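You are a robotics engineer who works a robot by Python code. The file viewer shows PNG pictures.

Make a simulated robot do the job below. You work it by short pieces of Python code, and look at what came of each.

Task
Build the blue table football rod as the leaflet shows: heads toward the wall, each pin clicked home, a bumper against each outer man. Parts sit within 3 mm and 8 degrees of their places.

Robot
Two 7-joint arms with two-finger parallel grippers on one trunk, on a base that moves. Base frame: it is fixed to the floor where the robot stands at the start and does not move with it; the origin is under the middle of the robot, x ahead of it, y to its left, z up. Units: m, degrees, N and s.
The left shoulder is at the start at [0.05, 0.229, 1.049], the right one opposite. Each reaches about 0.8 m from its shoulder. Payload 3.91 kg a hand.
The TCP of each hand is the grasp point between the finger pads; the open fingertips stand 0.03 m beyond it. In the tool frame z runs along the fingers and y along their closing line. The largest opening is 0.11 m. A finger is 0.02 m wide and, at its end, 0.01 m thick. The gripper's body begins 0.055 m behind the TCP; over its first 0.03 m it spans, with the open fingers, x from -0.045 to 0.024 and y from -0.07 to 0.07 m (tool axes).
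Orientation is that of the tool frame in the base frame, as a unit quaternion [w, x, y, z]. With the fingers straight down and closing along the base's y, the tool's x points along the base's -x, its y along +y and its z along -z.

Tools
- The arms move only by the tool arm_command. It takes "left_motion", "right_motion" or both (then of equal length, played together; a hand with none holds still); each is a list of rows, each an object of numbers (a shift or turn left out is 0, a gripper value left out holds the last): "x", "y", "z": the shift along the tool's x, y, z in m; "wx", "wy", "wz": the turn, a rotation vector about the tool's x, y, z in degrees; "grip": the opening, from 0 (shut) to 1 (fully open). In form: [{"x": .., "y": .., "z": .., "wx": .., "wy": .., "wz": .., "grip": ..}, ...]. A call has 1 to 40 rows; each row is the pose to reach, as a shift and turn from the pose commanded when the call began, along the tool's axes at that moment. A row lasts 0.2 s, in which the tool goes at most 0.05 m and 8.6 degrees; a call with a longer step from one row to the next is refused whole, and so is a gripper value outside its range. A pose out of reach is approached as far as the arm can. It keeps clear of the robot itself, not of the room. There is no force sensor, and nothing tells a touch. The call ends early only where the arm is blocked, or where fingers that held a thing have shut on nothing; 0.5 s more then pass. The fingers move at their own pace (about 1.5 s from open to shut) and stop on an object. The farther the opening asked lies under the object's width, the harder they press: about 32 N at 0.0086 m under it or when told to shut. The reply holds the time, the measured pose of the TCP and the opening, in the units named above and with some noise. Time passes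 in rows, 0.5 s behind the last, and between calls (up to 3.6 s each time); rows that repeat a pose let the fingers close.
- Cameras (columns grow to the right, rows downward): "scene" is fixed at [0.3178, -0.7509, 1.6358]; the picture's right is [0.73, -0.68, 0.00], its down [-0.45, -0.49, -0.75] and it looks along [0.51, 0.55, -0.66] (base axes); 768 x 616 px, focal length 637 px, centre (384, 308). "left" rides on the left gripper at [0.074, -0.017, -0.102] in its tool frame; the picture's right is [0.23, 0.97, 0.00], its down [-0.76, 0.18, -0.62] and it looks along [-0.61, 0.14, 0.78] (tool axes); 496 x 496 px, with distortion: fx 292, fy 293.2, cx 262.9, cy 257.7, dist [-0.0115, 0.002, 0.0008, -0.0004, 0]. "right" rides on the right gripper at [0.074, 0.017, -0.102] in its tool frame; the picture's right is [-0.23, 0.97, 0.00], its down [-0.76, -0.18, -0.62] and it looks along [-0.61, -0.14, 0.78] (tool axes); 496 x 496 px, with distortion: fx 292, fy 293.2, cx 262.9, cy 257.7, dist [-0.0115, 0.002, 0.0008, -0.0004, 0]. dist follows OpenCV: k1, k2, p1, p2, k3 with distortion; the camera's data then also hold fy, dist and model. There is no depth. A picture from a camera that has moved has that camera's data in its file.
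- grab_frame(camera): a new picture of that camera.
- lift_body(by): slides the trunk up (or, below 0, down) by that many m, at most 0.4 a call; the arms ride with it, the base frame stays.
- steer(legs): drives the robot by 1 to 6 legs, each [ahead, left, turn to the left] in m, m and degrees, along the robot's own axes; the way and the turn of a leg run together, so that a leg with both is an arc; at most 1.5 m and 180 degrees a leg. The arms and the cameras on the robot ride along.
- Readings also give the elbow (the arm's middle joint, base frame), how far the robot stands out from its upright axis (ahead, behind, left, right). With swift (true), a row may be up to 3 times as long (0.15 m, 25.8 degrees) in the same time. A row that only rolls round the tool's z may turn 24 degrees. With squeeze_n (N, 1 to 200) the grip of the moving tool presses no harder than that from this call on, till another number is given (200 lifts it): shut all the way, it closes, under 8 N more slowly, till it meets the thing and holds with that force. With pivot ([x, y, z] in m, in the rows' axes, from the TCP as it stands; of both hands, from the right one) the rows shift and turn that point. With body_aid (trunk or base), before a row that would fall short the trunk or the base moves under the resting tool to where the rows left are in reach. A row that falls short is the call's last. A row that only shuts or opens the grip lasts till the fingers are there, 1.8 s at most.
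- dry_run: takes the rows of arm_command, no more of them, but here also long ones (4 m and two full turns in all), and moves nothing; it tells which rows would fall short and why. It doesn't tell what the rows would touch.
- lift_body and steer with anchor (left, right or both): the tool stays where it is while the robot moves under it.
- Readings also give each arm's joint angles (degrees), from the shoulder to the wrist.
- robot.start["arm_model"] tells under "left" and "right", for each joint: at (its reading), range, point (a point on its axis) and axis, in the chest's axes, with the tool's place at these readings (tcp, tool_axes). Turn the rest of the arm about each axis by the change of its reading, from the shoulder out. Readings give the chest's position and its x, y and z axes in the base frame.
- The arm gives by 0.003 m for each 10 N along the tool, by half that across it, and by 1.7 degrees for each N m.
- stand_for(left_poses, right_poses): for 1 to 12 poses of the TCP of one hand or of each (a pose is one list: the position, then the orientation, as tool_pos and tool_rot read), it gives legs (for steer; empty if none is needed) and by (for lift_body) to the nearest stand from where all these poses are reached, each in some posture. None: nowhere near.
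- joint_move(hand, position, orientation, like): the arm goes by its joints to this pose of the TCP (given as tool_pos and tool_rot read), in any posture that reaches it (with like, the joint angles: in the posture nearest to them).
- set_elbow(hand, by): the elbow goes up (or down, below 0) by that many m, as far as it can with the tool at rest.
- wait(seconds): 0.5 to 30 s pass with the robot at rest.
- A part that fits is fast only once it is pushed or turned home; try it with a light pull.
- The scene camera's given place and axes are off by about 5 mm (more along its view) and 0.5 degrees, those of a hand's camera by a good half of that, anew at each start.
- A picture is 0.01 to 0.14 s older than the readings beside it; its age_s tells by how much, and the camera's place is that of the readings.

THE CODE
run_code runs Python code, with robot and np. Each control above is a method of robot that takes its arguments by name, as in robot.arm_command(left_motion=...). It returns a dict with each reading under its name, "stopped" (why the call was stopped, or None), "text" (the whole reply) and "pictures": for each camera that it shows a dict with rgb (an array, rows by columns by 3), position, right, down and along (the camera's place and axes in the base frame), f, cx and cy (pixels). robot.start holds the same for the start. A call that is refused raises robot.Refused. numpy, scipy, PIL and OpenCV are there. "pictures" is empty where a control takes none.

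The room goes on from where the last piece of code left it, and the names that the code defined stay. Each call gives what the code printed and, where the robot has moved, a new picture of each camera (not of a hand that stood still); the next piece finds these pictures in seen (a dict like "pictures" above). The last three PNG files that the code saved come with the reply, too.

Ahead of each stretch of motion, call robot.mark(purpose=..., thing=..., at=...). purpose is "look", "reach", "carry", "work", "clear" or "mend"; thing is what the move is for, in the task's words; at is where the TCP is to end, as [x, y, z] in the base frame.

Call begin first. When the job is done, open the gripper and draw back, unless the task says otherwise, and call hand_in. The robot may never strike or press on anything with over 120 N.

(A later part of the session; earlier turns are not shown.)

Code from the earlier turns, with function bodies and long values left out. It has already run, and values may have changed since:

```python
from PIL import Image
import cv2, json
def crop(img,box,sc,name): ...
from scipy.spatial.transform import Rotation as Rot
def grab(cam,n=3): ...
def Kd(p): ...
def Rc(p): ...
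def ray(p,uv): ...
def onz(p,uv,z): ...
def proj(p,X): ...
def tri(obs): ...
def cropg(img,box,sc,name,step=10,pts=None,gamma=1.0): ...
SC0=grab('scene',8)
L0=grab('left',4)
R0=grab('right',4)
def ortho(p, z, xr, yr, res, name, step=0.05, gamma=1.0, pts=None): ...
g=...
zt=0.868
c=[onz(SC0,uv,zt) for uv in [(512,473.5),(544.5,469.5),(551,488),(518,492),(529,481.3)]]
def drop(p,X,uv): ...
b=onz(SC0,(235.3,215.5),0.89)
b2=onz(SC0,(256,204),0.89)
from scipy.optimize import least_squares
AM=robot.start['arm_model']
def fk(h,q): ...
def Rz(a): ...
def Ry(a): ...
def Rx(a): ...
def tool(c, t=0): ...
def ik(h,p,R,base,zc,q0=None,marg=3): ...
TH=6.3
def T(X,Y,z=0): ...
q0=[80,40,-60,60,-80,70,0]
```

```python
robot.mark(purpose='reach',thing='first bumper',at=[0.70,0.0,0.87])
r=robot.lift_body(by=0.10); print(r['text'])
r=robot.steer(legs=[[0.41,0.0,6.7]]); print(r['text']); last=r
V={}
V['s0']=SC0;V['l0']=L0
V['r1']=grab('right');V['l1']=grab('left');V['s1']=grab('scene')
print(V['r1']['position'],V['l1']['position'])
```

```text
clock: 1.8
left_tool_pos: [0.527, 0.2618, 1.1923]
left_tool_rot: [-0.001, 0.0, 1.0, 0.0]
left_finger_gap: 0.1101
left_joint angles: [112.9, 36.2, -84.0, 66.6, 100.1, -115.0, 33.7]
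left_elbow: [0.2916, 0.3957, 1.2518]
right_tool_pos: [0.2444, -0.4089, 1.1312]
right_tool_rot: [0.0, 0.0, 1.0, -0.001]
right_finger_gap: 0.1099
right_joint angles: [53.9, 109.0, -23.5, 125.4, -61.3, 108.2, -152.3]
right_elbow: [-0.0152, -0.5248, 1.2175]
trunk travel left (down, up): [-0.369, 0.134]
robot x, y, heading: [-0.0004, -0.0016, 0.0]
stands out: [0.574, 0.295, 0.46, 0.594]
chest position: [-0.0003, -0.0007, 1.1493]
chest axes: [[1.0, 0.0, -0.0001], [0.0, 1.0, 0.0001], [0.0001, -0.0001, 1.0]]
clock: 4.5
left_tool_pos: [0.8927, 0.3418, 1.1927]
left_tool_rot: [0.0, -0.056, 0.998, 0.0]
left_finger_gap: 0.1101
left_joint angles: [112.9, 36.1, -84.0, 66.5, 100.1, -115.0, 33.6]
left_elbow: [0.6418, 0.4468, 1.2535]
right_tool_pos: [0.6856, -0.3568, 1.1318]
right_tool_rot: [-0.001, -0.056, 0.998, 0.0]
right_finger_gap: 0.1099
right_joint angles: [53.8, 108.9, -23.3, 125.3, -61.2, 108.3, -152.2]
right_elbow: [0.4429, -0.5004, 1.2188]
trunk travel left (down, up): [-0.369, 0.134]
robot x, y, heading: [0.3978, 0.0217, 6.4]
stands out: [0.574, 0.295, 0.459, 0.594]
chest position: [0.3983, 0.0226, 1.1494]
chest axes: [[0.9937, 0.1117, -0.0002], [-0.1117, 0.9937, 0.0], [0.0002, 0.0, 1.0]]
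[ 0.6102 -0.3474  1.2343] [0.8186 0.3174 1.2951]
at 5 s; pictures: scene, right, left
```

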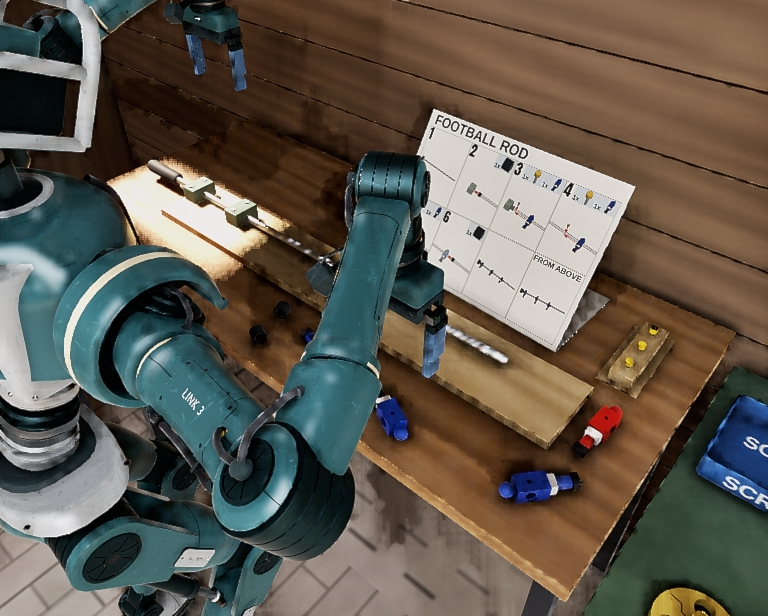

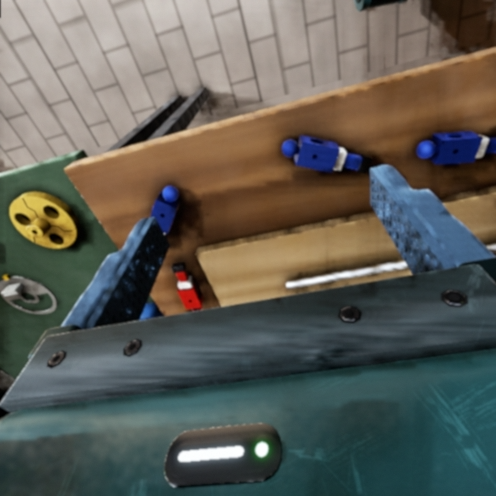

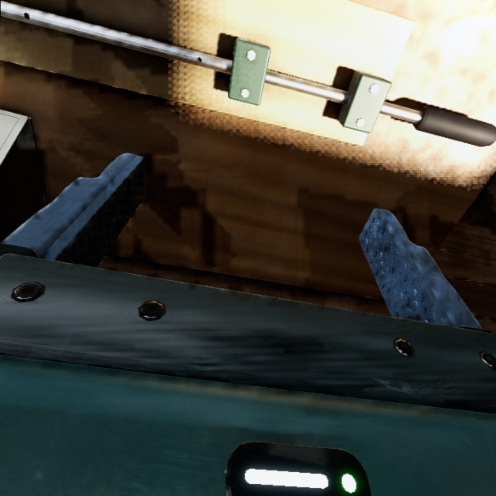

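```python
cropg(V['l1']['rgb'],(180,20,290,120),10,'a.png',5)
cropg(V['r1']['rgb'],(270,120,380,190),10,'b.png',5,gamma=0.7)
cropg(V['r1']['rgb'],(180,230,330,320),7,'c.png',10)
for n,o in [('h1',[(V['l1'],(199,60)),(SC0,(266,225.7))]),('h2',[(V['l1'],(27,16)),(SC0,(321,256))]),('tip',[(V['r1'],(286,286)),(SC0,(507,360.5))]),('m2',[(V['r1'],(315,156)),(SC0,(392.3,412.8))]),('tc',[(V['r1'],(65,168)),(SC0,(568,597))]),('sc1',[(V['l1'],(251,55)),(SC0,(233,209))])]:
    X,e=tri(o); print(n,X,Rz(-6.7)@X,e)
```

```text
h1 [0.8865 0.2498 0.8681] [0.9096 0.1447 0.8681] [array([-5.7,  8.3]), array([-5.2,  1.8])]
h2 [0.9005 0.068  0.8833] [ 0.9023 -0.0376  0.8833] [array([-1.9,  4. ]), array([-2.1,  1.2])]
tip [ 0.9679 -0.3494  0.8663] [ 0.9206 -0.46    0.8663] [array([-0.1, -0.5]), array([ 0.2, -0.5])]
m2 [ 0.7508 -0.2976  0.8614] [ 0.711  -0.3831  0.8614] [array([-0.6,  1.9]), array([-1.4,  0.7])]
tc [ 0.7328 -0.6455  0.8315] [ 0.6525 -0.7265  0.8315] [array([-0.1, -1.4]), array([ 1.2, -1. ])]
sc1 [0.8539 0.3104 0.8979] [0.8843 0.2086 0.8979] [array([-4.2,  5.4]), array([-3.3,  0.8])]
at 5 s; pictures: a.png, b.png, c.png
```

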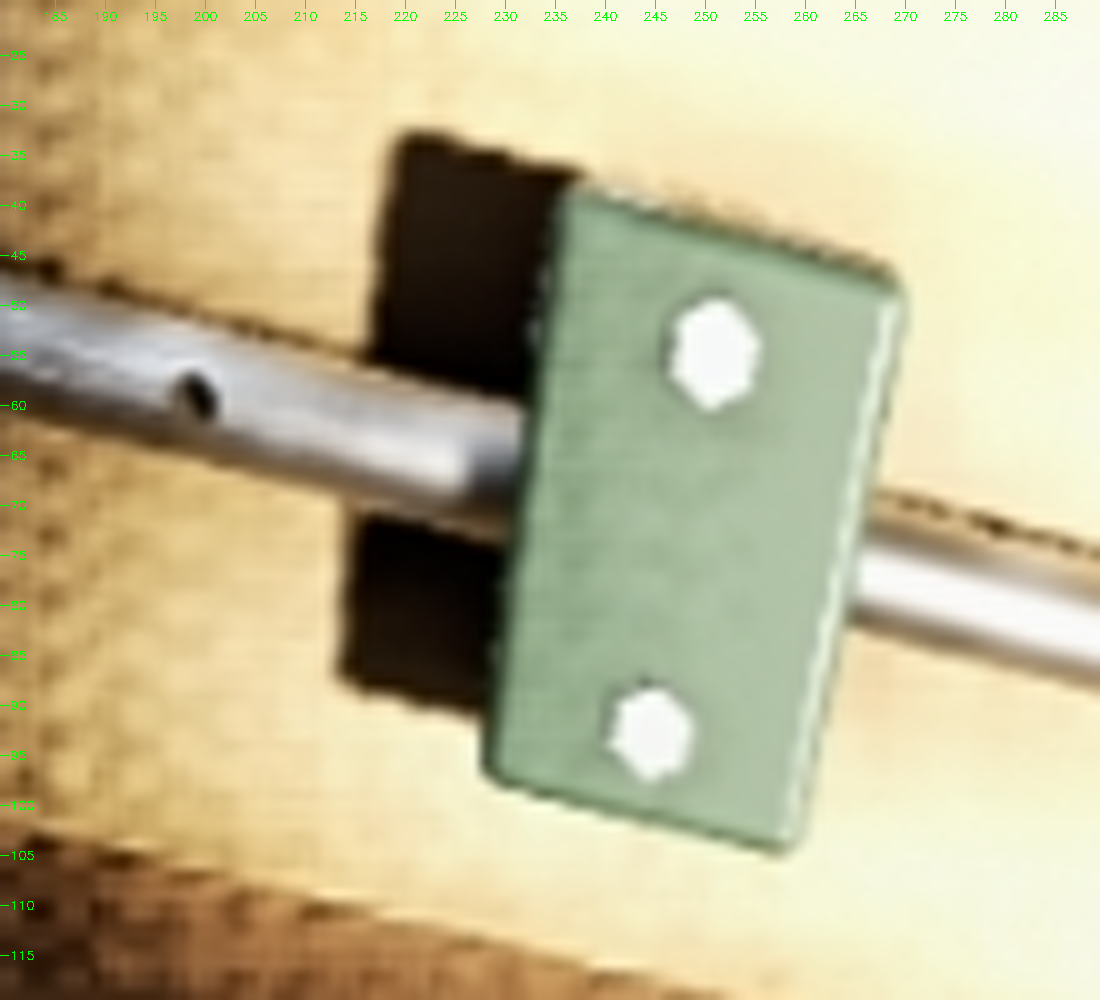

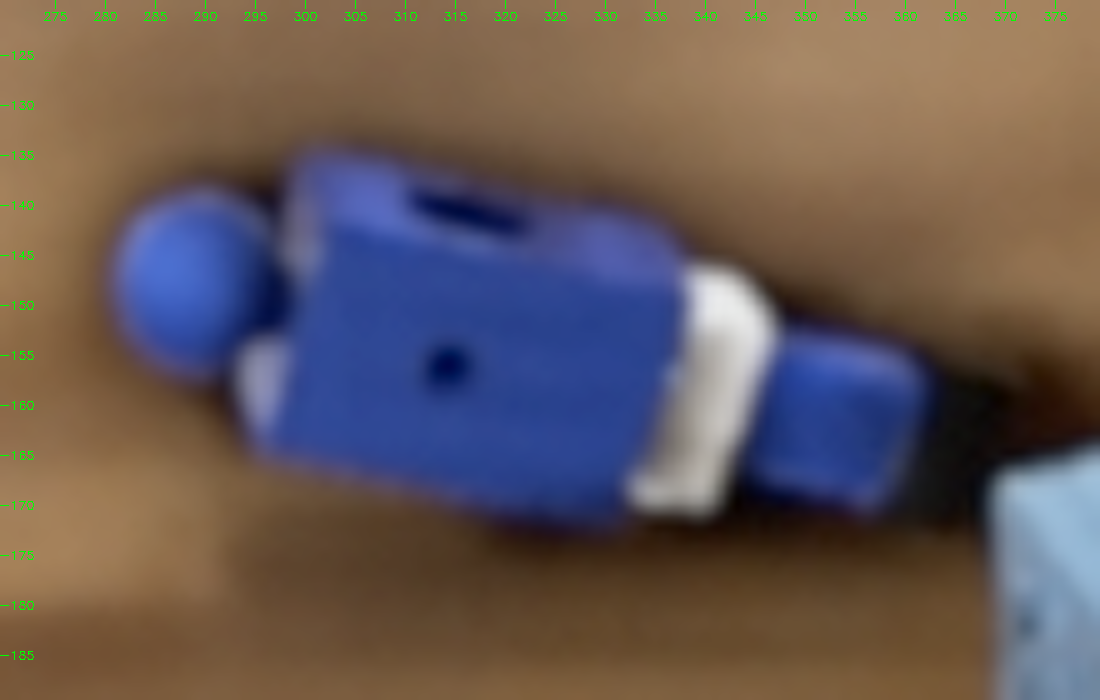

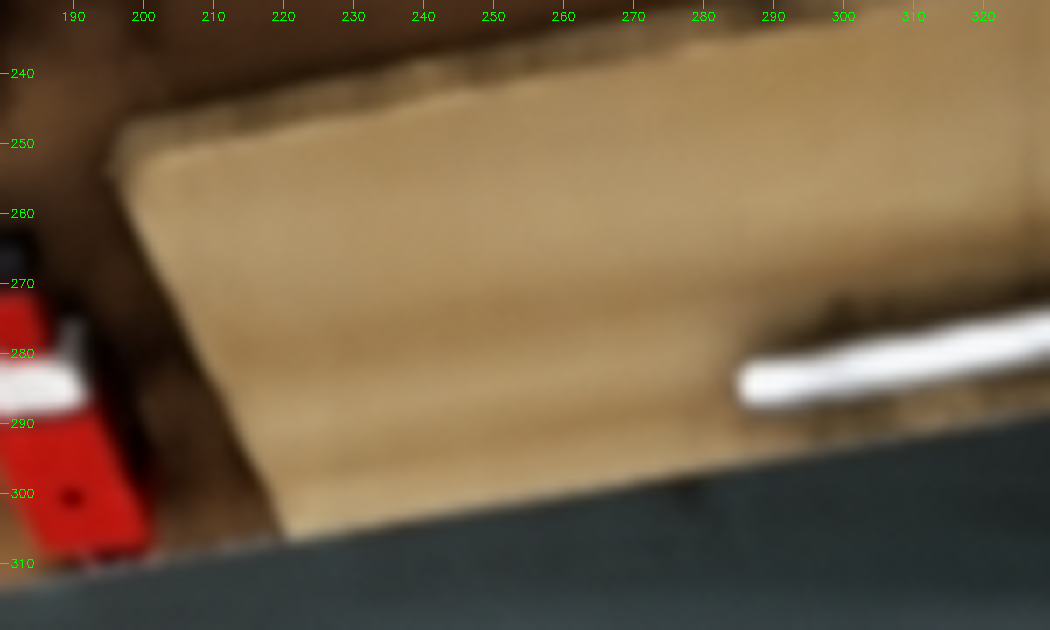

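```python
TH=6.7
def Ti(p): return Rz(-TH)@np.array(p)
def q2R(q): return Rot.from_quat([q[1],q[2],q[3],q[0]]).as_matrix()
def R2q(R): q=Rot.from_matrix(R).as_quat(); return [q[3],q[0],q[1],q[2]]
def meas(r,h='right'): return np.array(r[h+'_tool_pos']),q2R(r[h+'_tool_rot'])
def row(p0,R0_,p,R,g=None):
    d=R0_.T@(np.array(p)-p0); w=np.degrees(Rot.from_matrix(R0_.T@R).as_rotvec())
    o=dict(x=d[0],y=d[1],z=d[2],wx=w[0],wy=w[1],wz=w[2])
    if g is not None:o['grip']=g
    return {k:float(v) for k,v in o.items()}
for a,b in [((259.7,337.3),(255.7,330.2)),((279.3,313),(283.6,305.6))]:
    A=onz(SC0,a,.846);B=onz(SC0,b,.846);d=B-A;print(Ti((A+B)/2),np.degrees(np.arctan2(d[1],d[0]))-TH,np.linalg.norm(d))
for a,b in [((306.5,333),(340,365)),((375,387),(401,434)),((575,480),(506,489.5))]:
    A=onz(SC0,a,.85);B=onz(SC0,b,.848);d=B-A;print(Ti((A+B)/2),np.degrees(np.arctan2(d[1],d[0]))-TH,np.linalg.norm(d))
def TT(c,t=0): return tool(c+TH,t)
def dry(poses,stand=None,dz=0):
    p0,R0_=meas(last); b=last['robot x, y, heading']; rows=[]
    for p,R in poses:
        if stand is not None:
            M=Rz(b[2]-(stand[2]+TH)); p=M@(p-T(stand[0],stand[1]))+[b[0],b[1],-dz]; R=M@R
        rows.append(row(p0,R0_,p,R))
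    return robot.dry_run(right_motion=rows)['text']
seq1=[(T(.70,-.10,.98),TT(80,15)),(T(.70,-.08,.87),TT(80,15)),(T(.915,-.50,.92),TT(90,15)),(T(.915,-.50,.88),TT(90,15)),(T(.912,.18,.88),TT(90,15)),(T(.85,.1,.98),TT(45,15)),(T(.75,-.17,.96),TT(-100,15)),(T(.75,-.17,.87),TT(-100,15)),(T(.885,-.50,.9),TT(0,15)),(T(.885,.157,.88),TT(0,15))]
for st in (None,(0.398,-0.07,20),(0.398,-0.09,25)):
    print(st,dry(seq1,st))
```

```text
[ 0.704  -0.0779  0.846 ] 68.9334578550087 0.020762696767234638
[ 0.7763 -0.0614  0.846 ] 25.676952898262154 0.021446839348924752
[ 0.7511 -0.1948  0.849 ] -99.56170230022964 0.09906620292436333
[ 0.721  -0.3679  0.849 ] -115.80871698813738 0.10137660915768762
[ 0.7588 -0.6206  0.849 ] 138.6406526497379 0.10112599793357446
None right hand would fall short: row 2, 4, 5, 6, 7, 8, 9, 10 (row 2: joint 1, 2 at its end (1 is at the shoulder); short by 0.061 m and 0.0 degrees; another posture of the arm reaches the last pose; with body_aid the robot looks for a place from which the rows are in reach)
(0.398, -0.07, 20) right hand would fall short: row 1, 2, 3, 9, 10 (row 1: joint 4 at its end (1 is at the shoulder); short by 0.126 m and 47.0 degrees; another posture of the arm reaches the last pose; with body_aid the robot looks for a place from which the rows are in reach)
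(0.398, -0.09, 25) right hand would fall short: row 1, 2, 3, 9, 10 (row 1: joint 4 at its end (1 is at the shoulder); short by 0.132 m and 53.0 degrees; another posture of the arm reaches the last pose; with body_aid the robot looks for a place from which the rows are in reach)
at 5 s; pictures: scene
```

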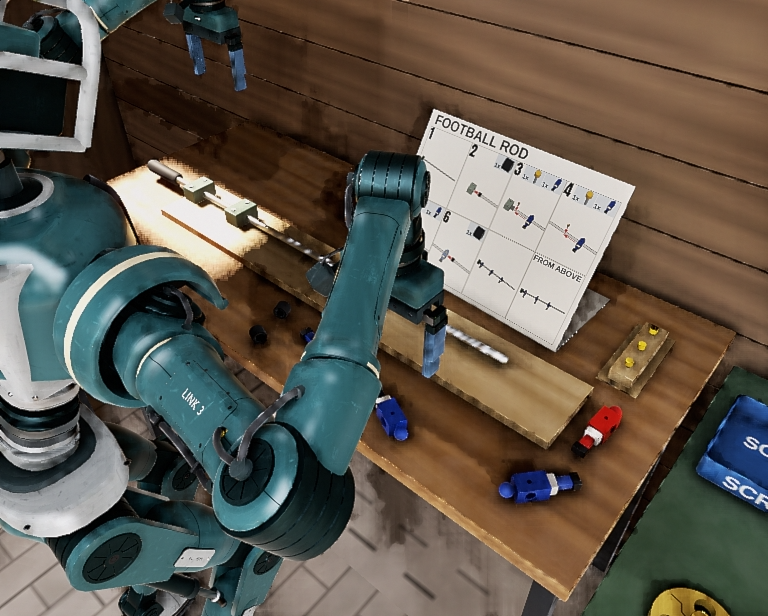

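```python
m=AM['right'];AX=np.array(m['axis']);AX/=np.linalg.norm(AX,axis=1)[:,None];PT=np.array(m['point']);AT=np.array(m['at']);LO,HI=np.array(m['range']).T
def rod(a,t):
    K=np.array([[0,-a[2],a[1]],[a[2],0,-a[0]],[-a[1],a[0],0]]);return np.eye(3)+np.sin(t)*K+(1-np.cos(t))*K@K
TCP0=np.array(m['tcp']);TA0=np.array(m['tool_axes']).T
def fkJ(q):
    R=np.eye(3);t=np.zeros(3);ps=[];as_=[]
    for i in range(7):
        ps.append(R@PT[i]+t);as_.append(R@AX[i]);Ri=rod(AX[i],np.radians(q[i]-AT[i]));t=R@(PT[i]-Ri@PT[i])+t;R=R@Ri
    p=R@TCP0+t;ps=np.array(ps);as_=np.array(as_)
    return p,R@TA0,np.vstack([np.cross(as_,p-ps).T,as_.T*.3]),ps
def ik2(p,R,stand,zc,q0=None):
    B=Rz(stand[2]+TH);pc=B.T@(p-T(stand[0],stand[1],zc));Rt=B.T@R
    q=np.array([60,40,-60,70,-100,60,0.] if q0 is None else q0,float)
    for it in range(120):
        a,b,J,ps=fkJ(q);e=np.r_[pc-a,.3*cv2.Rodrigues(Rt@b.T)[0][:,0]]
        Jp=J.T@np.linalg.inv(J@J.T+1e-5*np.eye(6));dq=np.degrees(Jp@e)
        mg=np.minimum(q-LO,HI-q);g=np.sign((LO+HI)/2-q)*np.exp(-np.clip(mg,-10,99)/20)
        if it<100:dq+=(np.eye(7)-Jp@J)@g*15
        q+=dq*min(1,15/max(1e-9,np.abs(dq).max()));q[6]=(q[6]+180)%360-180;q[3]=max(q[3],5)
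    return q.round(0),round(np.linalg.norm(e)*1000,1),round(np.minimum(q-LO,HI-q).min()),round(ps[3][2]+zc,2)
def keyposes(tb,tm,tp):
    return [('b1',T(.704,-.083,.866),TT(69,tb)),('b1up',T(.704,-.083,.95),TT(69,tb)),('tipB',T(.917,-.50,.88),TT(90,tb)),('endB',T(.912,.18,.88),TT(90,tb)),('m1',T(.75,-.18,.866),TT(-99,tm)),('m2',T(.725,-.355,.866),TT(-116,tm)),('m2up',T(.725,-.355,.94),TT(-116,tm)),('m3',T(.77,-.63,.866),TT(139,tm)),('tipM',T(.89,-.50,.88),TT(0,tm)),('endM',T(.885,.157,.88),TT(0,tm)),('p1',T(1.04,-.61,.90),TT(-30,tp)),('p3',T(1.14,-.61,.90),TT(-30,tp)),('h1',T(.905,.15,.92),TT(50,tp))]
for st,zc,ts in [((0.398,-0.025,0),1.15,(30,15,30)),((0.398,-0.09,20),1.15,(20,5,30)),((0.398,-0.09,20),1.2,(20,5,30)),((0.398,-0.11,28),1.2,(20,5,25))]:
    print(st,zc)
    for n,p,R in keyposes(*ts): print('  ',n,*ik2(p,R,st,zc))
```

```text
(0.398, -0.025, 0) 1.15
   b1 [  55.   48.  -83.  136. -129.   65.   19.] 0.0 8 1.02
   b1up [  77.   48.  -86.  141. -113.   66.   26.] 0.0 3 1.1
   tipB [  75.   54.  -85.   38.  -61.   88. -109.] 0.0 27 1.1
   endB [ 76. -15. -88.  42. -85.  59. -39.] 0.0 8 1.08
   m1 [  96.   32. -117.  118.  -95.   82. -175.] 0.0 -3 1.17
   m2 [  59.   70.  -76.  124. -110.   98.  170.] 0.0 2 1.09
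   m2up [ 92.  73. -98. 128. -96. 100. 171.] 0.0 1 1.15
   m3 [  67.   76.  -80.   58.  -83.   91. -158.] 0.0 14 1.12
   tipM [  62.   73.  -70.   87. -101.   68.   13.] 0.0 47 1.1
   endM [  82.  -22.  -97.   49. -108.   78.   74.] 0.0 1 1.11
   p1 [  78.   44.  -82.   28. -102.   53.   16.] 0.0 26 1.1
   p3 [  76.   36.  -80.   20. -106.   55.   17.] 99.1 18 1.09
   h1 [  83.   -5.  -94.   71. -110.   58.   31.] 0.0 18 1.11
(0.398, -0.09, 20) 1.15
   b1 [  66.   48.  -94.  142. -132.   75.   47.] 0.0 2 1.06
   b1up [  89.   48.  -95.  146. -111.   75.   52.] 0.0 -2 1.14
   tipB [ 32.  94. -54.  81. -61.  68. -91.] 0.0 47 1.16
   endB [ 80.  -1. -90.  51. -91.  65. -20.] 0.0 22 1.1
   m1 [  89.   55. -111.  134. -104.   80. -161.] 0.0 10 1.14
   m2 [ -19.  122.  -25.  142. -106.   44. -167.] 0.0 2 1.29
   m2up [ 34. 110. -48. 146. -91.  74. 179.] 0.0 -7 1.24
   m3 [  52.  115.  -90.   93.  -70.   59. -148.] 0.0 24 1.22
   tipM [ 32. 102. -57. 101. -86.  60.  23.] 0.0 43 1.2
   endM [ 84.  -7. -98.  50. -95.  80.  79.] 0.0 16 1.12
   p1 [  47.   85.  -59.   71. -109.   54.   43.] 0.0 55 1.13
   p3 [  75.   57.  -78.   21. -101.   53.   17.] 0.0 19 1.11
   h1 [  85.   11.  -96.   81. -115.   61.   47.] 0.0 34 1.12
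(0.398, -0.09, 20) 1.2
   b1 [  54.   48.  -92.  136. -141.   73.   43.] 0.0 8 1.07
   b1up [  75.   48.  -95.  144. -124.   75.   50.] 0.0 0 1.14
   tipB [ 29.  90. -56.  77. -61.  63. -94.] 0.0 52 1.19
   endB [ 74.  -3. -90.  46. -94.  61. -23.] 0.0 20 1.12
   m1 [  83.   53. -115.  129. -112.   75. -160.] 0.0 12 1.17
   m2 [ -29.  107.  -18.  137. -117.   52. -164.] 0.0 7 1.27
   m2up [  -6.  120.  -29.  144.  -99.   50. -173.] 0.0 -1 1.34
   m3 [  47.  110.  -94.   90.  -67.   51. -150.] 0.0 22 1.26
   tipM [ 29.  97. -60.  98. -90.  54.  24.] 0.0 46 1.22
   endM [  78.   -9.  -97.   45. -101.   77.   77.] 0.0 14 1.13
   p1 [  44.   82.  -63.   67. -110.   47.   45.] 0.0 54 1.16
   p3 [ 70.  49. -76.   7. -95.  47.   9.] 6.6 5 1.13
   h1 [  79.   10.  -97.   78. -121.   58.   47.] 0.0 33 1.14
(0.398, -0.11, 28) 1.2
   b1 [  52.   52.  -92.  139. -145.   74.   50.] 0.0 5 1.07
   b1up [  74.   52.  -95.  148. -127.   78.   57.] 0.0 -4 1.14
   tipB [  28.  102.  -70.   84.  -45.   52. -101.] 0.0 45 1.24
   endB [ 74.   7. -90.  55. -96.  60. -16.] 0.0 30 1.12
   m1 [  77.   60. -110.  133. -115.   77. -155.] 0.0 11 1.15
   m2 [ -19.  112.  -37.  142. -125.   44. -152.] 0.0 2 1.29
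   m2up [  -1.  127.  -44.  149. -105.   41. -165.] 0.0 -5 1.38
   m3 [  52.  119. -106.   94.  -65.   45. -152.] 0.0 20 1.28
   tipM [ 27. 108. -70. 104. -83.  42.  25.] 0.0 39 1.27
   endM [  79.    0.  -98.   53. -100.   77.   83.] 0.0 23 1.14
   p1 [ 29.  94. -60.  70. -94.  42.  44.] 0.0 53 1.21
   p3 [ 62.  65. -70.  23. -97.  53.  17.] 0.0 21 1.14
   h1 [  81.   16.  -96.   79. -116.   62.   49.] 0.0 39 1.15
at 5 s; pictures: none, as the robot has not moved
```

```python
st=(0.398,-0.025,12)
for n,p,R in keyposes(20,20,25)+[('b2',T(.774,-.062,.866),TT(26,20)),('b2up',T(.76,-.07,.95),TT(26,20))]: print('  ',n,*ik2(p,R,st,1.15))
CAM0=dict(position=np.array([0.074,0.017,-0.102]),f=292.0,fy=293.2,cx=262.9,cy=257.7,dist=L0['dist'])
Rt0=q2R([0,0,1,0])
print(Rt0.T@Rc(R0)); print(q2R(last['right_tool_rot']).T@Rc(V['r1'])); print(Rt0.T@Rc(L0))
Mt=np.array([[-0.2286,-0.7611,-0.6070],[0.9735,-0.1787,-0.1426],[0,-0.6235,0.7818]])
CAM0.update(right=Mt[:,0],down=Mt[:,1],along=Mt[:,2])
pts=[(x,y,z) for x in(-.01,.01) for y in(-.065,-.055,.055,.065) for z in (.03,)]+[(x,y,z) for x in(-.01,.01) for y in(-.055,.055) for z in np.arange(-.03,.03,.005)]
uv=proj(CAM0,pts);print(uv[:8])
cropg(R0['rgb'],(100,200,190,310),9,'a.png',5,pts=uv,gamma=.7)
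cropg(R0['rgb'],(355,150,445,260),9,'b.png',5,pts=uv,gamma=.9)
```

```text
b1 [  60.   56.  -87.  143. -128.   73.   31.] 0.0 1 1.05
   b1up [  83.   56.  -89.  147. -108.   74.   36.] 0.0 -3 1.13
   tipB [ 57.  79. -66.  63. -71.  82. -99.] 0.0 33 1.11
   endB [ 80.   0. -91.  57. -90.  65. -23.] 0.0 23 1.09
   m1 [  95.   45. -118.  126.  -98.   88. -167.] 0.0 5 1.16
   m2 [  29.   86.  -51.  132. -110.   96.  175.] 0.0 -3 1.12
   m2up [ 41.  90. -49. 136. -97. 104. 173.] 0.0 -1 1.15
   m3 [  30.   92.  -58.   58.  -68.   87. -165.] 0.0 7 1.15
   tipM [ 35.  98. -58.  98. -92.  47.  16.] 0.0 46 1.18
   endM [  86.   -4. -102.   71. -111.   78.   92.] 0.0 19 1.12
   p1 [  71.   66.  -73.   41. -102.   60.   19.] 0.0 39 1.11
   p3 [  79.   43.  -61.    5. -116.   61.    3.] 72.8 3 1.1
   h1 [  86.   10.  -95.   81. -109.   63.   38.] 0.0 33 1.13
   b2 [  78.   43. -101.  132. -130.   78.   81.] 0.0 12 1.1
   b2up [  95.   45. -101.  139. -113.   80.   83.] 0.0 5 1.17
[[-0.229  -0.761  -0.607 ]
 [ 0.9734 -0.1788 -0.1431]
 [ 0.0004 -0.6237  0.7817]]
[[-0.2268 -0.76   -0.609 ]
 [ 0.9739 -0.1765 -0.1425]
 [ 0.0008 -0.6255  0.7802]]
[[ 0.2281 -0.7612 -0.607 ]
 [ 0.9736  0.1782  0.1424]
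 [-0.0002 -0.6235  0.7818]]
[[156.3048 251.1695]
 [172.6179 247.9181]
 [372.9164 208.2717]
 [393.1214 204.3003]
 [139.304  221.6989]
 [156.735  217.9018]
 [372.8474 171.3773]
 [394.8413 166.6986]]
at 5 s; pictures: a.png, b.png
```

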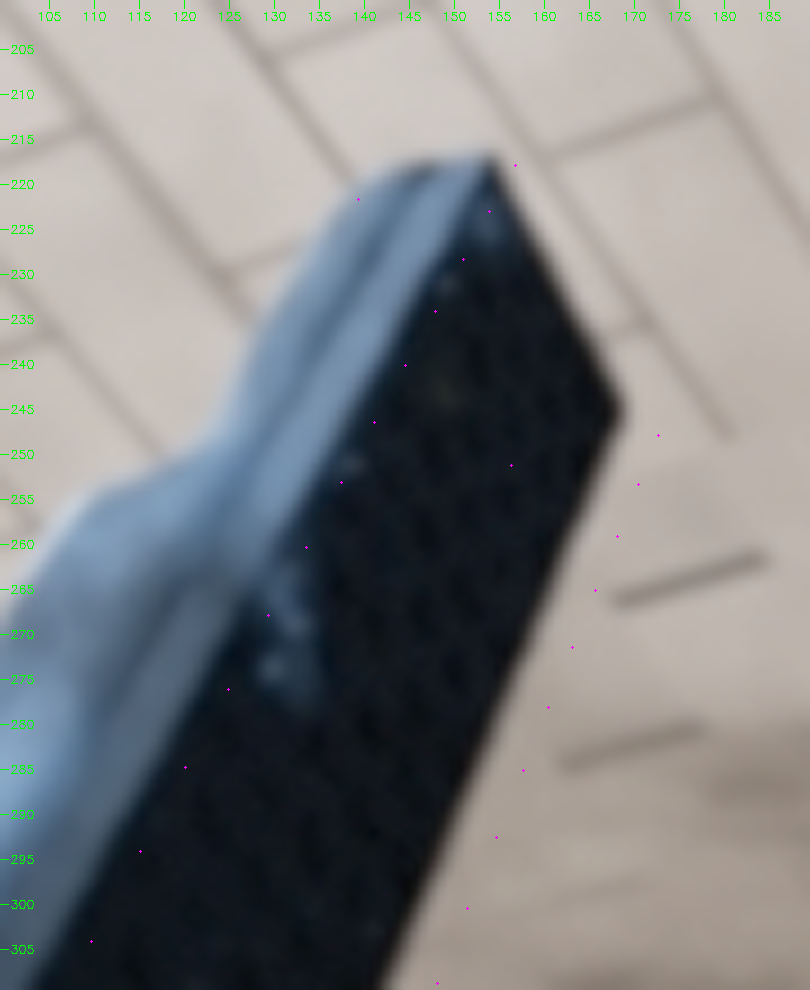

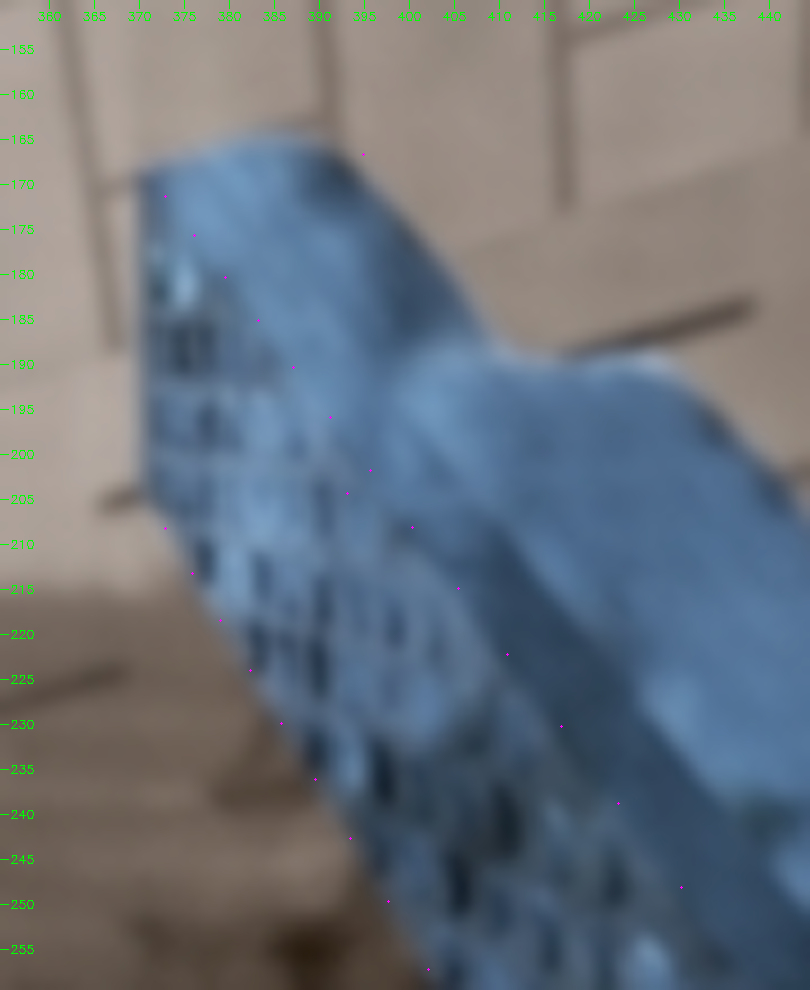

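```python
Rg=TT(26,30)
pg=T(.775,-.061,.846)-Rg@np.array([0,0,.0242])
pl=pg+[0,0,.075]
q=ik2(pl,Rg,(0.398,-0.025,-0.3),1.15);print(q)
robot.mark(purpose='reach',thing='first bumper',at=[float(v) for v in pg])
last=robot.joint_move(hand='right',position=[float(v) for v in pl],orientation=[float(v) for v in R2q(Rg)],like=[78,38,-84,132,-115,78,70]);print(last['text'])
CMD=[pl.copy(),Rg.copy()]
LOG={}
def look(n):
    V[n]=grab('right');V[n]['cmd']=(CMD[0].copy(),CMD[1].copy());V[n]['meas']=meas(last);V[n]['q']=last['right_joint angles'];V[n]['gap']=last['right_finger_gap']
    Rt=Rc(V[n])@Rc(CAM0).T;pt=V[n]['position']-Rt@CAM0['position'];V[n]['camtool']=(pt,Rt)
    for k in('meas','camtool'):
        print(n,k,'-cmd',(Ti(V[n][k][0]-CMD[0])*1000).round(1),np.degrees(Ti(Rot.from_matrix(V[n][k][1]@CMD[1].T).as_rotvec())).round(2))
look('r2')
```

```text
(array([  91.,   32., -101.,  134., -126.,   76.,   82.]), np.float64(0.0), 10, np.float64(1.15))
clock: 9.6
left_tool_pos: [0.8928, 0.3419, 1.1931]
left_tool_rot: [0.0, -0.056, 0.998, 0.0]
left_finger_gap: 0.1101
left_joint angles: [113.2, 36.0, -84.2, 66.2, 100.3, -115.1, 33.5]
left_elbow: [0.6418, 0.4468, 1.2535]
right_tool_pos: [0.7682, 0.0236, 0.9433]
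right_tool_rot: [-0.072, 0.927, 0.274, 0.248]
right_finger_gap: 0.1099
right_joint angles: [86.5, 32.5, -96.1, 133.6, -127.0, 79.5, 78.7]
right_elbow: [0.761, -0.3178, 1.13]
trunk travel left (down, up): [-0.369, 0.134]
robot x, y, heading: [0.3982, 0.0217, 6.4]
stands out: [0.574, 0.295, 0.459, 0.438]
chest position: [0.3983, 0.0215, 1.1486]
chest axes: [[0.9937, 0.1117, 0.0001], [-0.1117, 0.9937, 0.0], [0.0, 0.0, 1.0]]
r2 meas -cmd [1.6 0.1 1.3] [-0.16  0.02  0.2 ]
r2 camtool -cmd [-1.1  1.3 -0.7] [-0.28 -0.05  0.11]
at 10 s; pictures: scene, right
```

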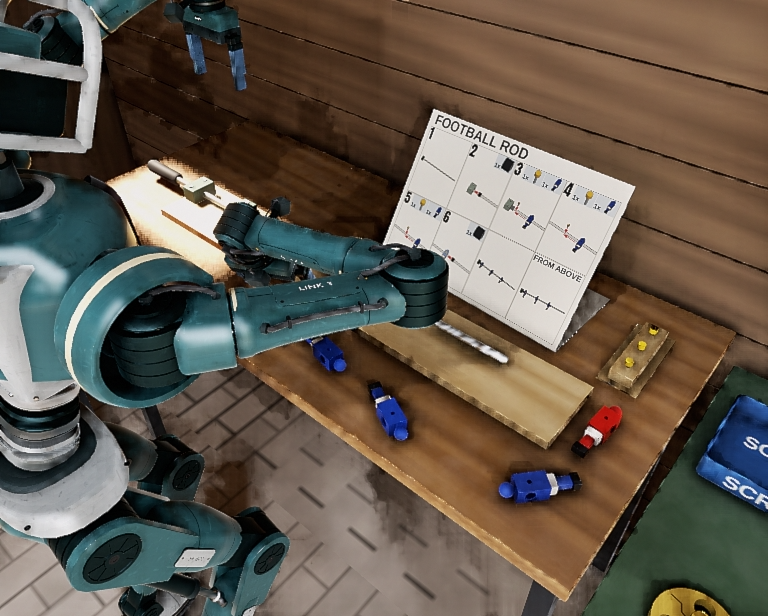

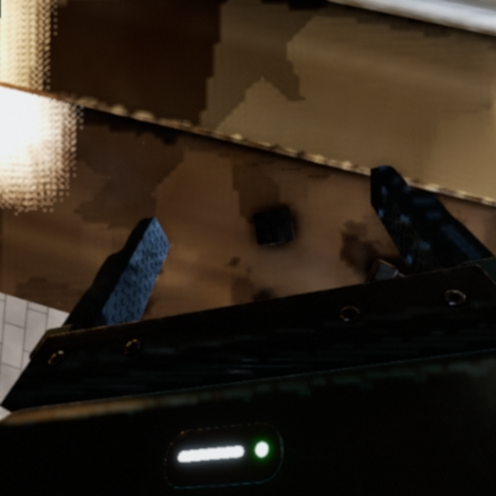

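```python
p=grab('right',10);print(p['position'],V['r2']['position'])
V['r2']['rgb']=p['rgb']
cropg(p['rgb'],(230,185,320,270),11,'a.png',5,gamma=.45)
cropg(p['rgb'],(0,0,496,330),2,'b.png',20,gamma=.55)
cropg(V['r1']['rgb'],(405,115,496,180),10,'c.png',5,gamma=.6)
```

```text
[0.7854 0.0178 1.0667] [0.7854 0.0178 1.0667]
at 10 s; pictures: a.png, b.png, c.png
```

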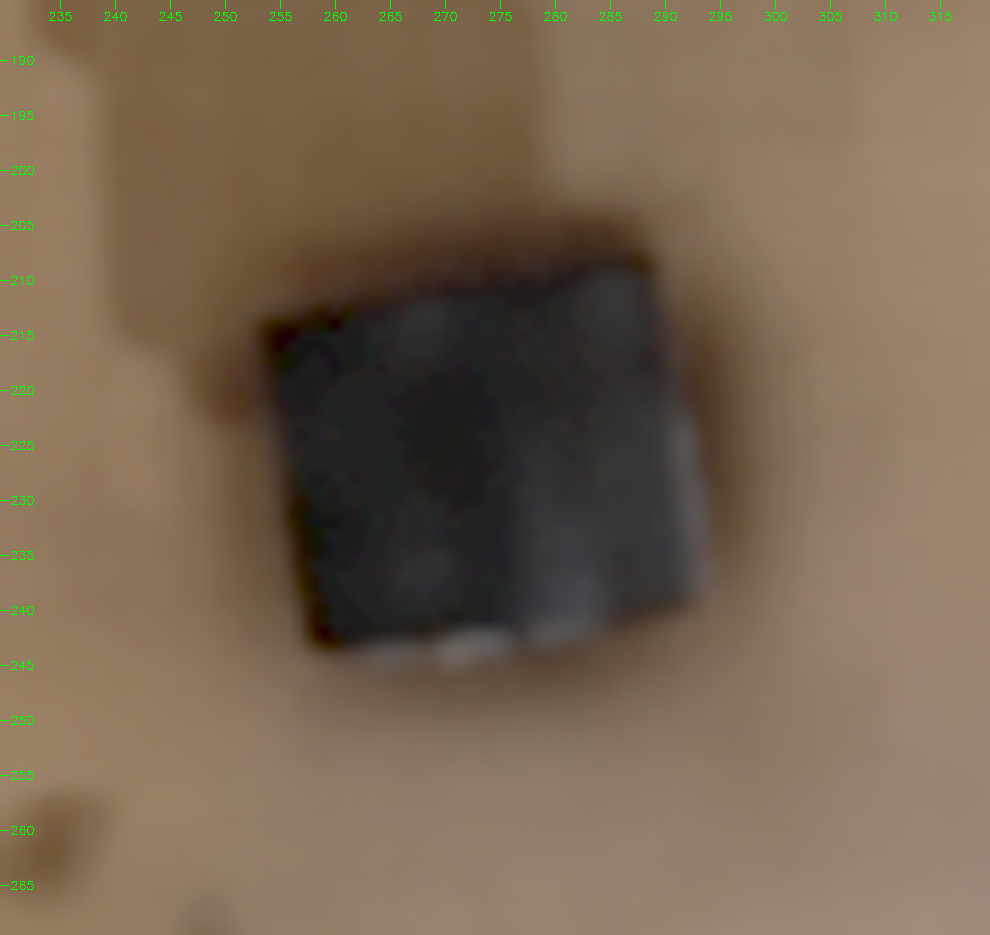

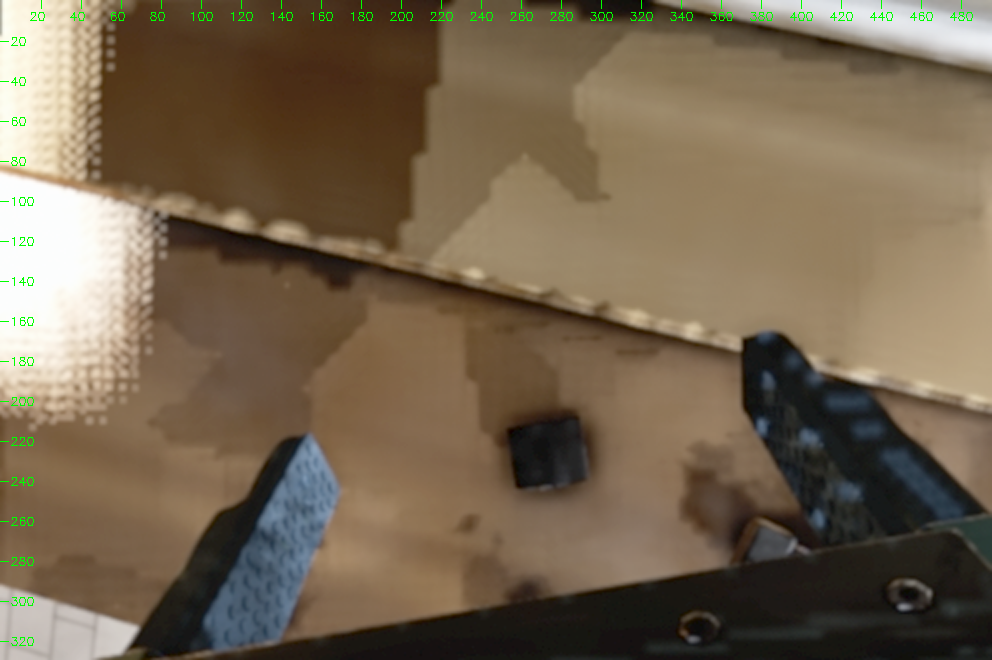

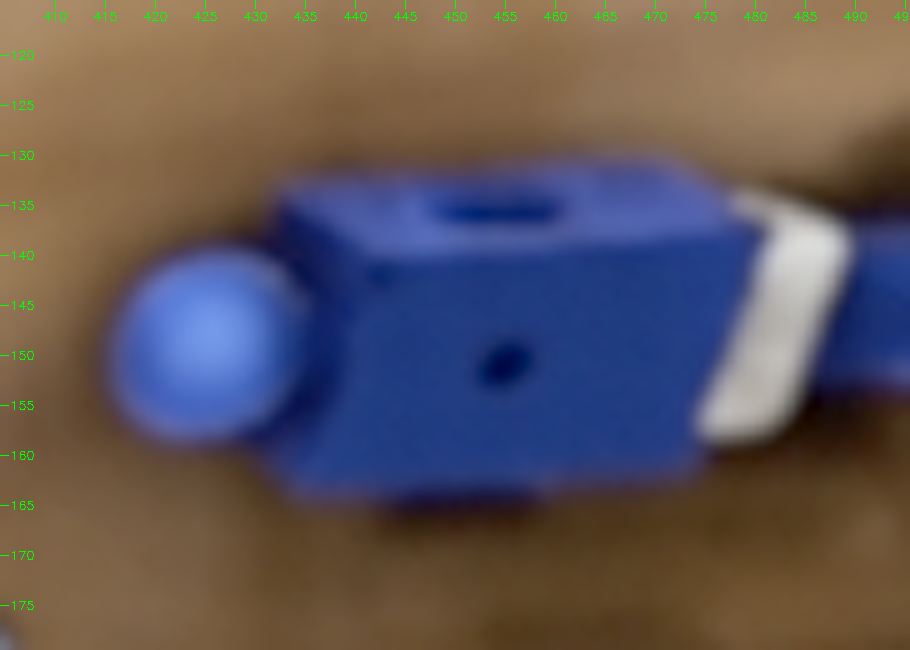

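```python
def blob(img,uv,r=4,ch=None,sign=-1):
    g=img.astype(float); g=g.max(2) if ch is None else g[...,ch]
    u,v=uv
    for it in range(4):
        n=int(r*2*4+1);M=np.float32([[.25,0,u-r],[0,.25,v-r]])
        a=sign*cv2.warpAffine(g,M,(n,n),flags=cv2.INTER_CUBIC|cv2.WARP_INVERSE_MAP)
        yy,xx=np.mgrid[:n,:n]*.25-r;rr=np.hypot(xx,yy)
        bg=np.median(a[(rr>r*.85)&(rr<=r)]);pk=a[rr<r*.7].max()
        w=np.clip((a-bg)/(pk-bg)-.35,0,.3)*(rr<=r)
        u+=(w*xx).sum()/w.sum();v+=(w*yy).sum()/w.sum()
    return (round(u,2),round(v,2))
OBS={}
def ob(pt,view,uv,s=.6): OBS[(pt,view)]=(np.array(uv,float),s)
for pt,view,uv,r in [('m1','s0',(328,349),3.5),('m2','s0',(392.3,412.8),4),('m3','s0',(529,481.3),4),('mr','s0',(605.8,417.3),3.5),('m1','r1',(455,151),5),('m2','r1',(314,156.3),5),('mr','r1',(189.8,300.6),3.5),('m3','r1',(163,213),3.5),('h1','l1',(199,59.3),4),('h2','l1',(27,16),4)]:
    b=blob(V[view]['rgb'],uv,r);print(pt,view,b);ob(pt,view,b,.4)
ob('b2','s0',(281.5,309.3));ob('b2','r2',(273.6,226.3))
ob('b1','s0',(257.7,333.8));ob('b1','l0',(29.8,202.5),1)
ob('c_nl','s0',(161,209.8));ob('c_nl','l0',(359.5,300.2));ob('c_nr','r1',(200.3,252.3),.8);ob('c_nr','s0',(546,442.5),.8)
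ob('h2','s0',(321,256),1);ob('k1','s0',(235.3,215.5));ob('k1','l1',(236,37.5),1);ob('k2','s0',(256,204));ob('k2','l1',(228,97),1)
FING=[((0.01,-0.055,0.03),(154.3,216.0)),((-0.01,-0.055,0.03),(169.2,245.3)),((0.01,0.055,0.03),(369.0,168.3)),((-0.01,0.055,0.03),(369.8,205.3))]
CAML=dict(CAM0);Ml=np.diag([1,-1,1])@Mt@np.diag([-1,1,1]);CAML.update(position=np.array([0.074,-0.017,-0.102]),right=Ml[:,0],down=Ml[:,1],along=Ml[:,2])
def toolpose(n):
    v=V[n];C=CAM0 if n[0]=='r' else CAML
    Rt=Rc(v)@Rc(C).T;L=[(v['position']-Rt@C['position'],Rt)]
    if 'meas' in v:L.append(v['meas'])
    L+=v.get('more',[])
    return np.mean([l[0] for l in L],0),Rot.from_matrix([l[1] for l in L]).mean().as_matrix(),len(L)
V['r1']['meas']=(np.array([0.6856,-0.3568,1.1318]),q2R([-0.001,-0.056,0.998,0]));V['l1']['meas']=(np.array([0.8927,0.3418,1.1929]),q2R([0,-0.056,0.998,0]));V['l0']['meas']=meas(robot.start,'left')
def rv(w): return cv2.Rodrigues(np.radians(np.array(w,float)))[0]
def mk(base,pos,R): 
    c=dict(base);c.update(position=pos,right=R[:,0],down=R[:,1],along=R[:,2],R=R);return c
def pj(c,X):
    Xc=(np.atleast_2d(X)-c['position'])@c['R'];x=Xc[:,0]/Xc[:,2];y=Xc[:,1]/Xc[:,2]
    if 'dist' in c:
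        d=c['dist'];r2=x*x+y*y;k=1+d[0]*r2+d[1]*r2*r2
        x,y=x*k+2*d[2]*x*y+d[3]*(r2+2*x*x),y*k+d[2]*(r2+2*y*y)+2*d[3]*x*y
    return np.stack([c['f']*x+c['cx'],c.get('fy',c['f'])*y+c['cy']],1)
def cons(X):
    z=X['m2'][2]
    return [(X[k][2]-z)/.0003 for k in('m1','m3','mr')]+[(X[k][2]-z+.015)/.001 for k in('b1','b2')]+[(X['c_nl'][2]-X['c_nr'][2])/.0005,(X['h1'][2]-X['h2'][2])/.0003,(X['k1'][2]-X['k2'][2])/.0003]
def BA(verbose=True):
    global CV,XP,CAMR
    views=sorted({v for _,v in OBS if v[0]!='s'});pts=sorted({p for p,_ in OBS});TP={v:toolpose(v) for v in views}
    X0=[]
    for p in pts:
        o=[(V[v],OBS[(q,v)][0]) for q,v in OBS if q==p]
        X0.append(tri(o)[0] if len(o)>1 else onz(*o[0],.87))
    X0=np.array(X0);Rs,Rr,Rl=Rc(SC0),Rc(CAM0),Rc(CAML);nv=len(views)
    def un(x):
        C={'s':mk(SC0,SC0['position']+Rs@x[:3]/1e3,Rs@rv(x[3:6]))}
        M={'r':mk(CAM0,CAM0['position']+x[6:9]/1e3,Rr@rv(x[9:12])),'l':mk(CAML,CAML['position']+x[12:15]/1e3,Rl@rv(x[15:18]))}
        for i,v in enumerate(views):
            d=x[18+6*i:24+6*i];Rt=rv(d[3:])@TP[v][1];pt=TP[v][0]+d[:3]/1e3;m_=M[v[0]]
            C[v]=mk(V[v],pt+Rt@m_['position'],Rt@m_['R']);C[v]['tool']=(pt,Rt)
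        return C,M,dict(zip(pts,X0+x[18+6*nv:].reshape(-1,3)/1e3))
    sg=np.r_[[4,4,7,.4,.4,.4],[2,2,2.5,.25,.25,.25]*2,np.concatenate([np.array([.8]*3+[.12]*3)/np.sqrt(TP[v][2]) for v in views])]
    def f(x):
        C,M,X=un(x);r=[x[:18+6*nv]/sg]
        r+= [(pj(C['s' if v[0]=='s' else v],X[p])[0]-uv)/s_ for (p,v),(uv,s_) in OBS.items()]
        r.append(((pj(M['r'],np.array([a for a,_ in FING]))-[b for _,b in FING])/.8).ravel());r.append(cons(X))
        return np.concatenate(r)
    r=least_squares(f,np.zeros(18+6*nv+3*len(pts)));C,M,X=un(r.x);CV=C;XP=X;CAMR=M['r']
    sd=np.sqrt(np.diag(np.linalg.pinv(r.jac.T@r.jac)))
    if verbose:
        print('cost',r.cost,len(r.fun)-len(r.x),'scene',r.x[:6].round(2),'right',r.x[6:12].round(2),sd[6:12].round(2))
        for i,p in enumerate(pts): print(p,Ti(X[p]),sd[18+6*nv+3*i:21+6*nv+3*i].round(1),' '.join('%s:%.1f'%(v,np.linalg.norm(pj(C['s' if v[0]=='s' else v],X[p])[0]-OBS[(q,v)][0])) for q,v in OBS if q==p))
BA()
z=XP['b2'][2]
cs=[Ti(onz(CV['r2'],uv,z)) for uv in [(252.7,213.3),(289,207.7),(294,239.3),(257.5,244)]];print(np.array(cs))
for a,b in((0,3),(1,2),(0,1),(3,2)): d=cs[a]-cs[b];print(np.linalg.norm(d),np.degrees(np.arctan2(d[1],d[0])))
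e=[Ti(onz(CV['r2'],uv,.846)) for uv in [(2,83),(490,198)]];print(e)
```

```text
m1 s0 (np.float64(327.98), np.float64(349.09))
m2 s0 (np.float64(392.2), np.float64(412.88))
m3 s0 (np.float64(528.91), np.float64(481.32))
mr s0 (np.float64(605.76), np.float64(417.45))
m1 r1 (np.float64(455.05), np.float64(151.0))
m2 r1 (np.float64(314.32), np.float64(156.2))
mr r1 (np.float64(189.82), np.float64(300.66))
m3 r1 (np.float64(161.97), np.float64(215.14))
h1 l1 (np.float64(198.61), np.float64(60.43))
h2 l1 (np.float64(26.23), np.float64(15.99))
cost 8.717780118487912 26 scene [-1.11 -0.13  2.27  0.23 -0.3  -0.34] right [-1.09  1.28 -1.   -0.07  0.02  0.09] [0.57 0.59 0.56 0.19 0.19 0.14]
b1 [ 0.6929 -0.0837  0.8609] [1.4 1.8 2.1] s0:0.6 l0:0.8
b2 [ 0.7671 -0.0644  0.8599] [0.7 0.7 2.1] s0:0.5 r2:0.2
c_nl [0.8186 0.3932 0.8569] [2.5 3.5 2.8] s0:0.3 l0:0.3
c_nr [ 0.8252 -0.5828  0.8569] [2.5 1.7 2.8] r1:0.2 s0:0.2
h1 [0.9036 0.1533 0.8885] [1.7 1.8 2.6] l1:0.0
h2 [ 0.9048 -0.0319  0.8885] [1.8 2.1 2.6] l1:0.1 s0:0.8
k1 [0.8728 0.192  0.9005] [1.7 2.  2.2] s0:0.6 l1:0.9
k2 [0.9312 0.1931 0.9005] [1.9 2.1 2.3] s0:0.1 l1:0.2
m1 [ 0.7386 -0.2135  0.8753] [1.1 1.4 2.1] s0:0.2 r1:0.1
m2 [ 0.7053 -0.3831  0.8753] [1.1 1.  2.1] s0:0.2 r1:0.1
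m3 [ 0.738  -0.6033  0.8753] [1.6 1.6 2.1] s0:0.1 r1:0.1
mr [ 0.9107 -0.6321  0.8753] [2.5 1.7 2.1] s0:0.0 r1:0.0
[[ 0.7723 -0.0477  0.8599]
 [ 0.7826 -0.0716  0.8599]
 [ 0.7622 -0.0809  0.8599]
 [ 0.752  -0.0565  0.8599]]
0.022124716154853 23.353380015609318
0.02241931781419308 24.46602174203713
0.026005117039542478 113.21715155396645
0.02644272847779024 112.5902036168199
[array([0.8196, 0.1715, 0.846 ]), array([ 0.8243, -0.2046,  0.846 ])]
at 10 s; pictures: none, as the robot has not moved
```

```python
def sheet(items,name,r=14,sc=10,cols=4):
    tiles=[]
    for it in items:
        view,(u,v),gm=it[:3];u0=int(round(u))-r;v0=int(round(v))-r
        img=np.pad(V[view]['rgb'],((60,60),(60,60),(0,0)))
        a=img[v0+60:v0+60+2*r+1,u0+60:u0+60+2*r+1];a=(255*(a/255.)**gm).astype(np.uint8)
        a=np.ascontiguousarray(cv2.resize(a,None,fx=sc,fy=sc,interpolation=cv2.INTER_CUBIC))
        st=5 if sc>=7 else 10
        for uu in range((u0//st+1)*st,u0+2*r,st):
            x=int((uu-u0+.5)*sc);cv2.line(a,(x,0),(x,6),(0,255,0),1);cv2.putText(a,str(uu),(x-11,17),0,.35,(0,255,0),1)
        for vv in range((v0//st+1)*st,v0+2*r,st):
            y=int((vv-v0+.5)*sc);cv2.line(a,(0,y),(6,y),(0,255,0),1);cv2.putText(a,str(vv),(8,y+4),0,.35,(0,255,0),1)
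        cv2.drawMarker(a,(int((u-u0+.5)*sc),int((v-v0+.5)*sc)),(255,0,255),0,7,1)
        cv2.putText(a,'%s %.1f %.1f'%(view,u,v),(40,a.shape[0]-6),0,.45,(0,255,255),1);a[-1]=0;a[:,-1]=0;tiles.append(a)
    while len(tiles)%cols:tiles.append(tiles[0]*0)
    Image.fromarray(np.vstack([np.hstack(tiles[i:i+cols]) for i in range(0,len(tiles),cols)])).save(name)
sheet([('l1',(414,20),6),('l1',(364,145),3),('l1',(198.6,60.4),1),('l1',(26.2,16),1),('l0',(145,156),.7),('l0',(145,193),.7),('l0',(375,208),.8),('l0',(360,237),.8),('s0',(321,256),.8),('s0',(392,296),.8),('s0',(161,209.8),2),('s0',(546,442.5),1),('r1',(200.3,252.3),1),('r1',(65,168),1),('s0',(568,597),1),('r1',(162,215),.7)],'a.png')
sheet([('r2',(381,259),.6),('s0',(305,332),.6),('l1',(28,117),1),('s0',(381,252),1)],'b.png')
print(proj(CV['l1'],XP['c_nl']),proj(CV['s'],XP['h1']))
```

```text
[[413.3589  30.1517]] [[258.9286 221.0499]]
at 10 s; pictures: a.png, b.png
```

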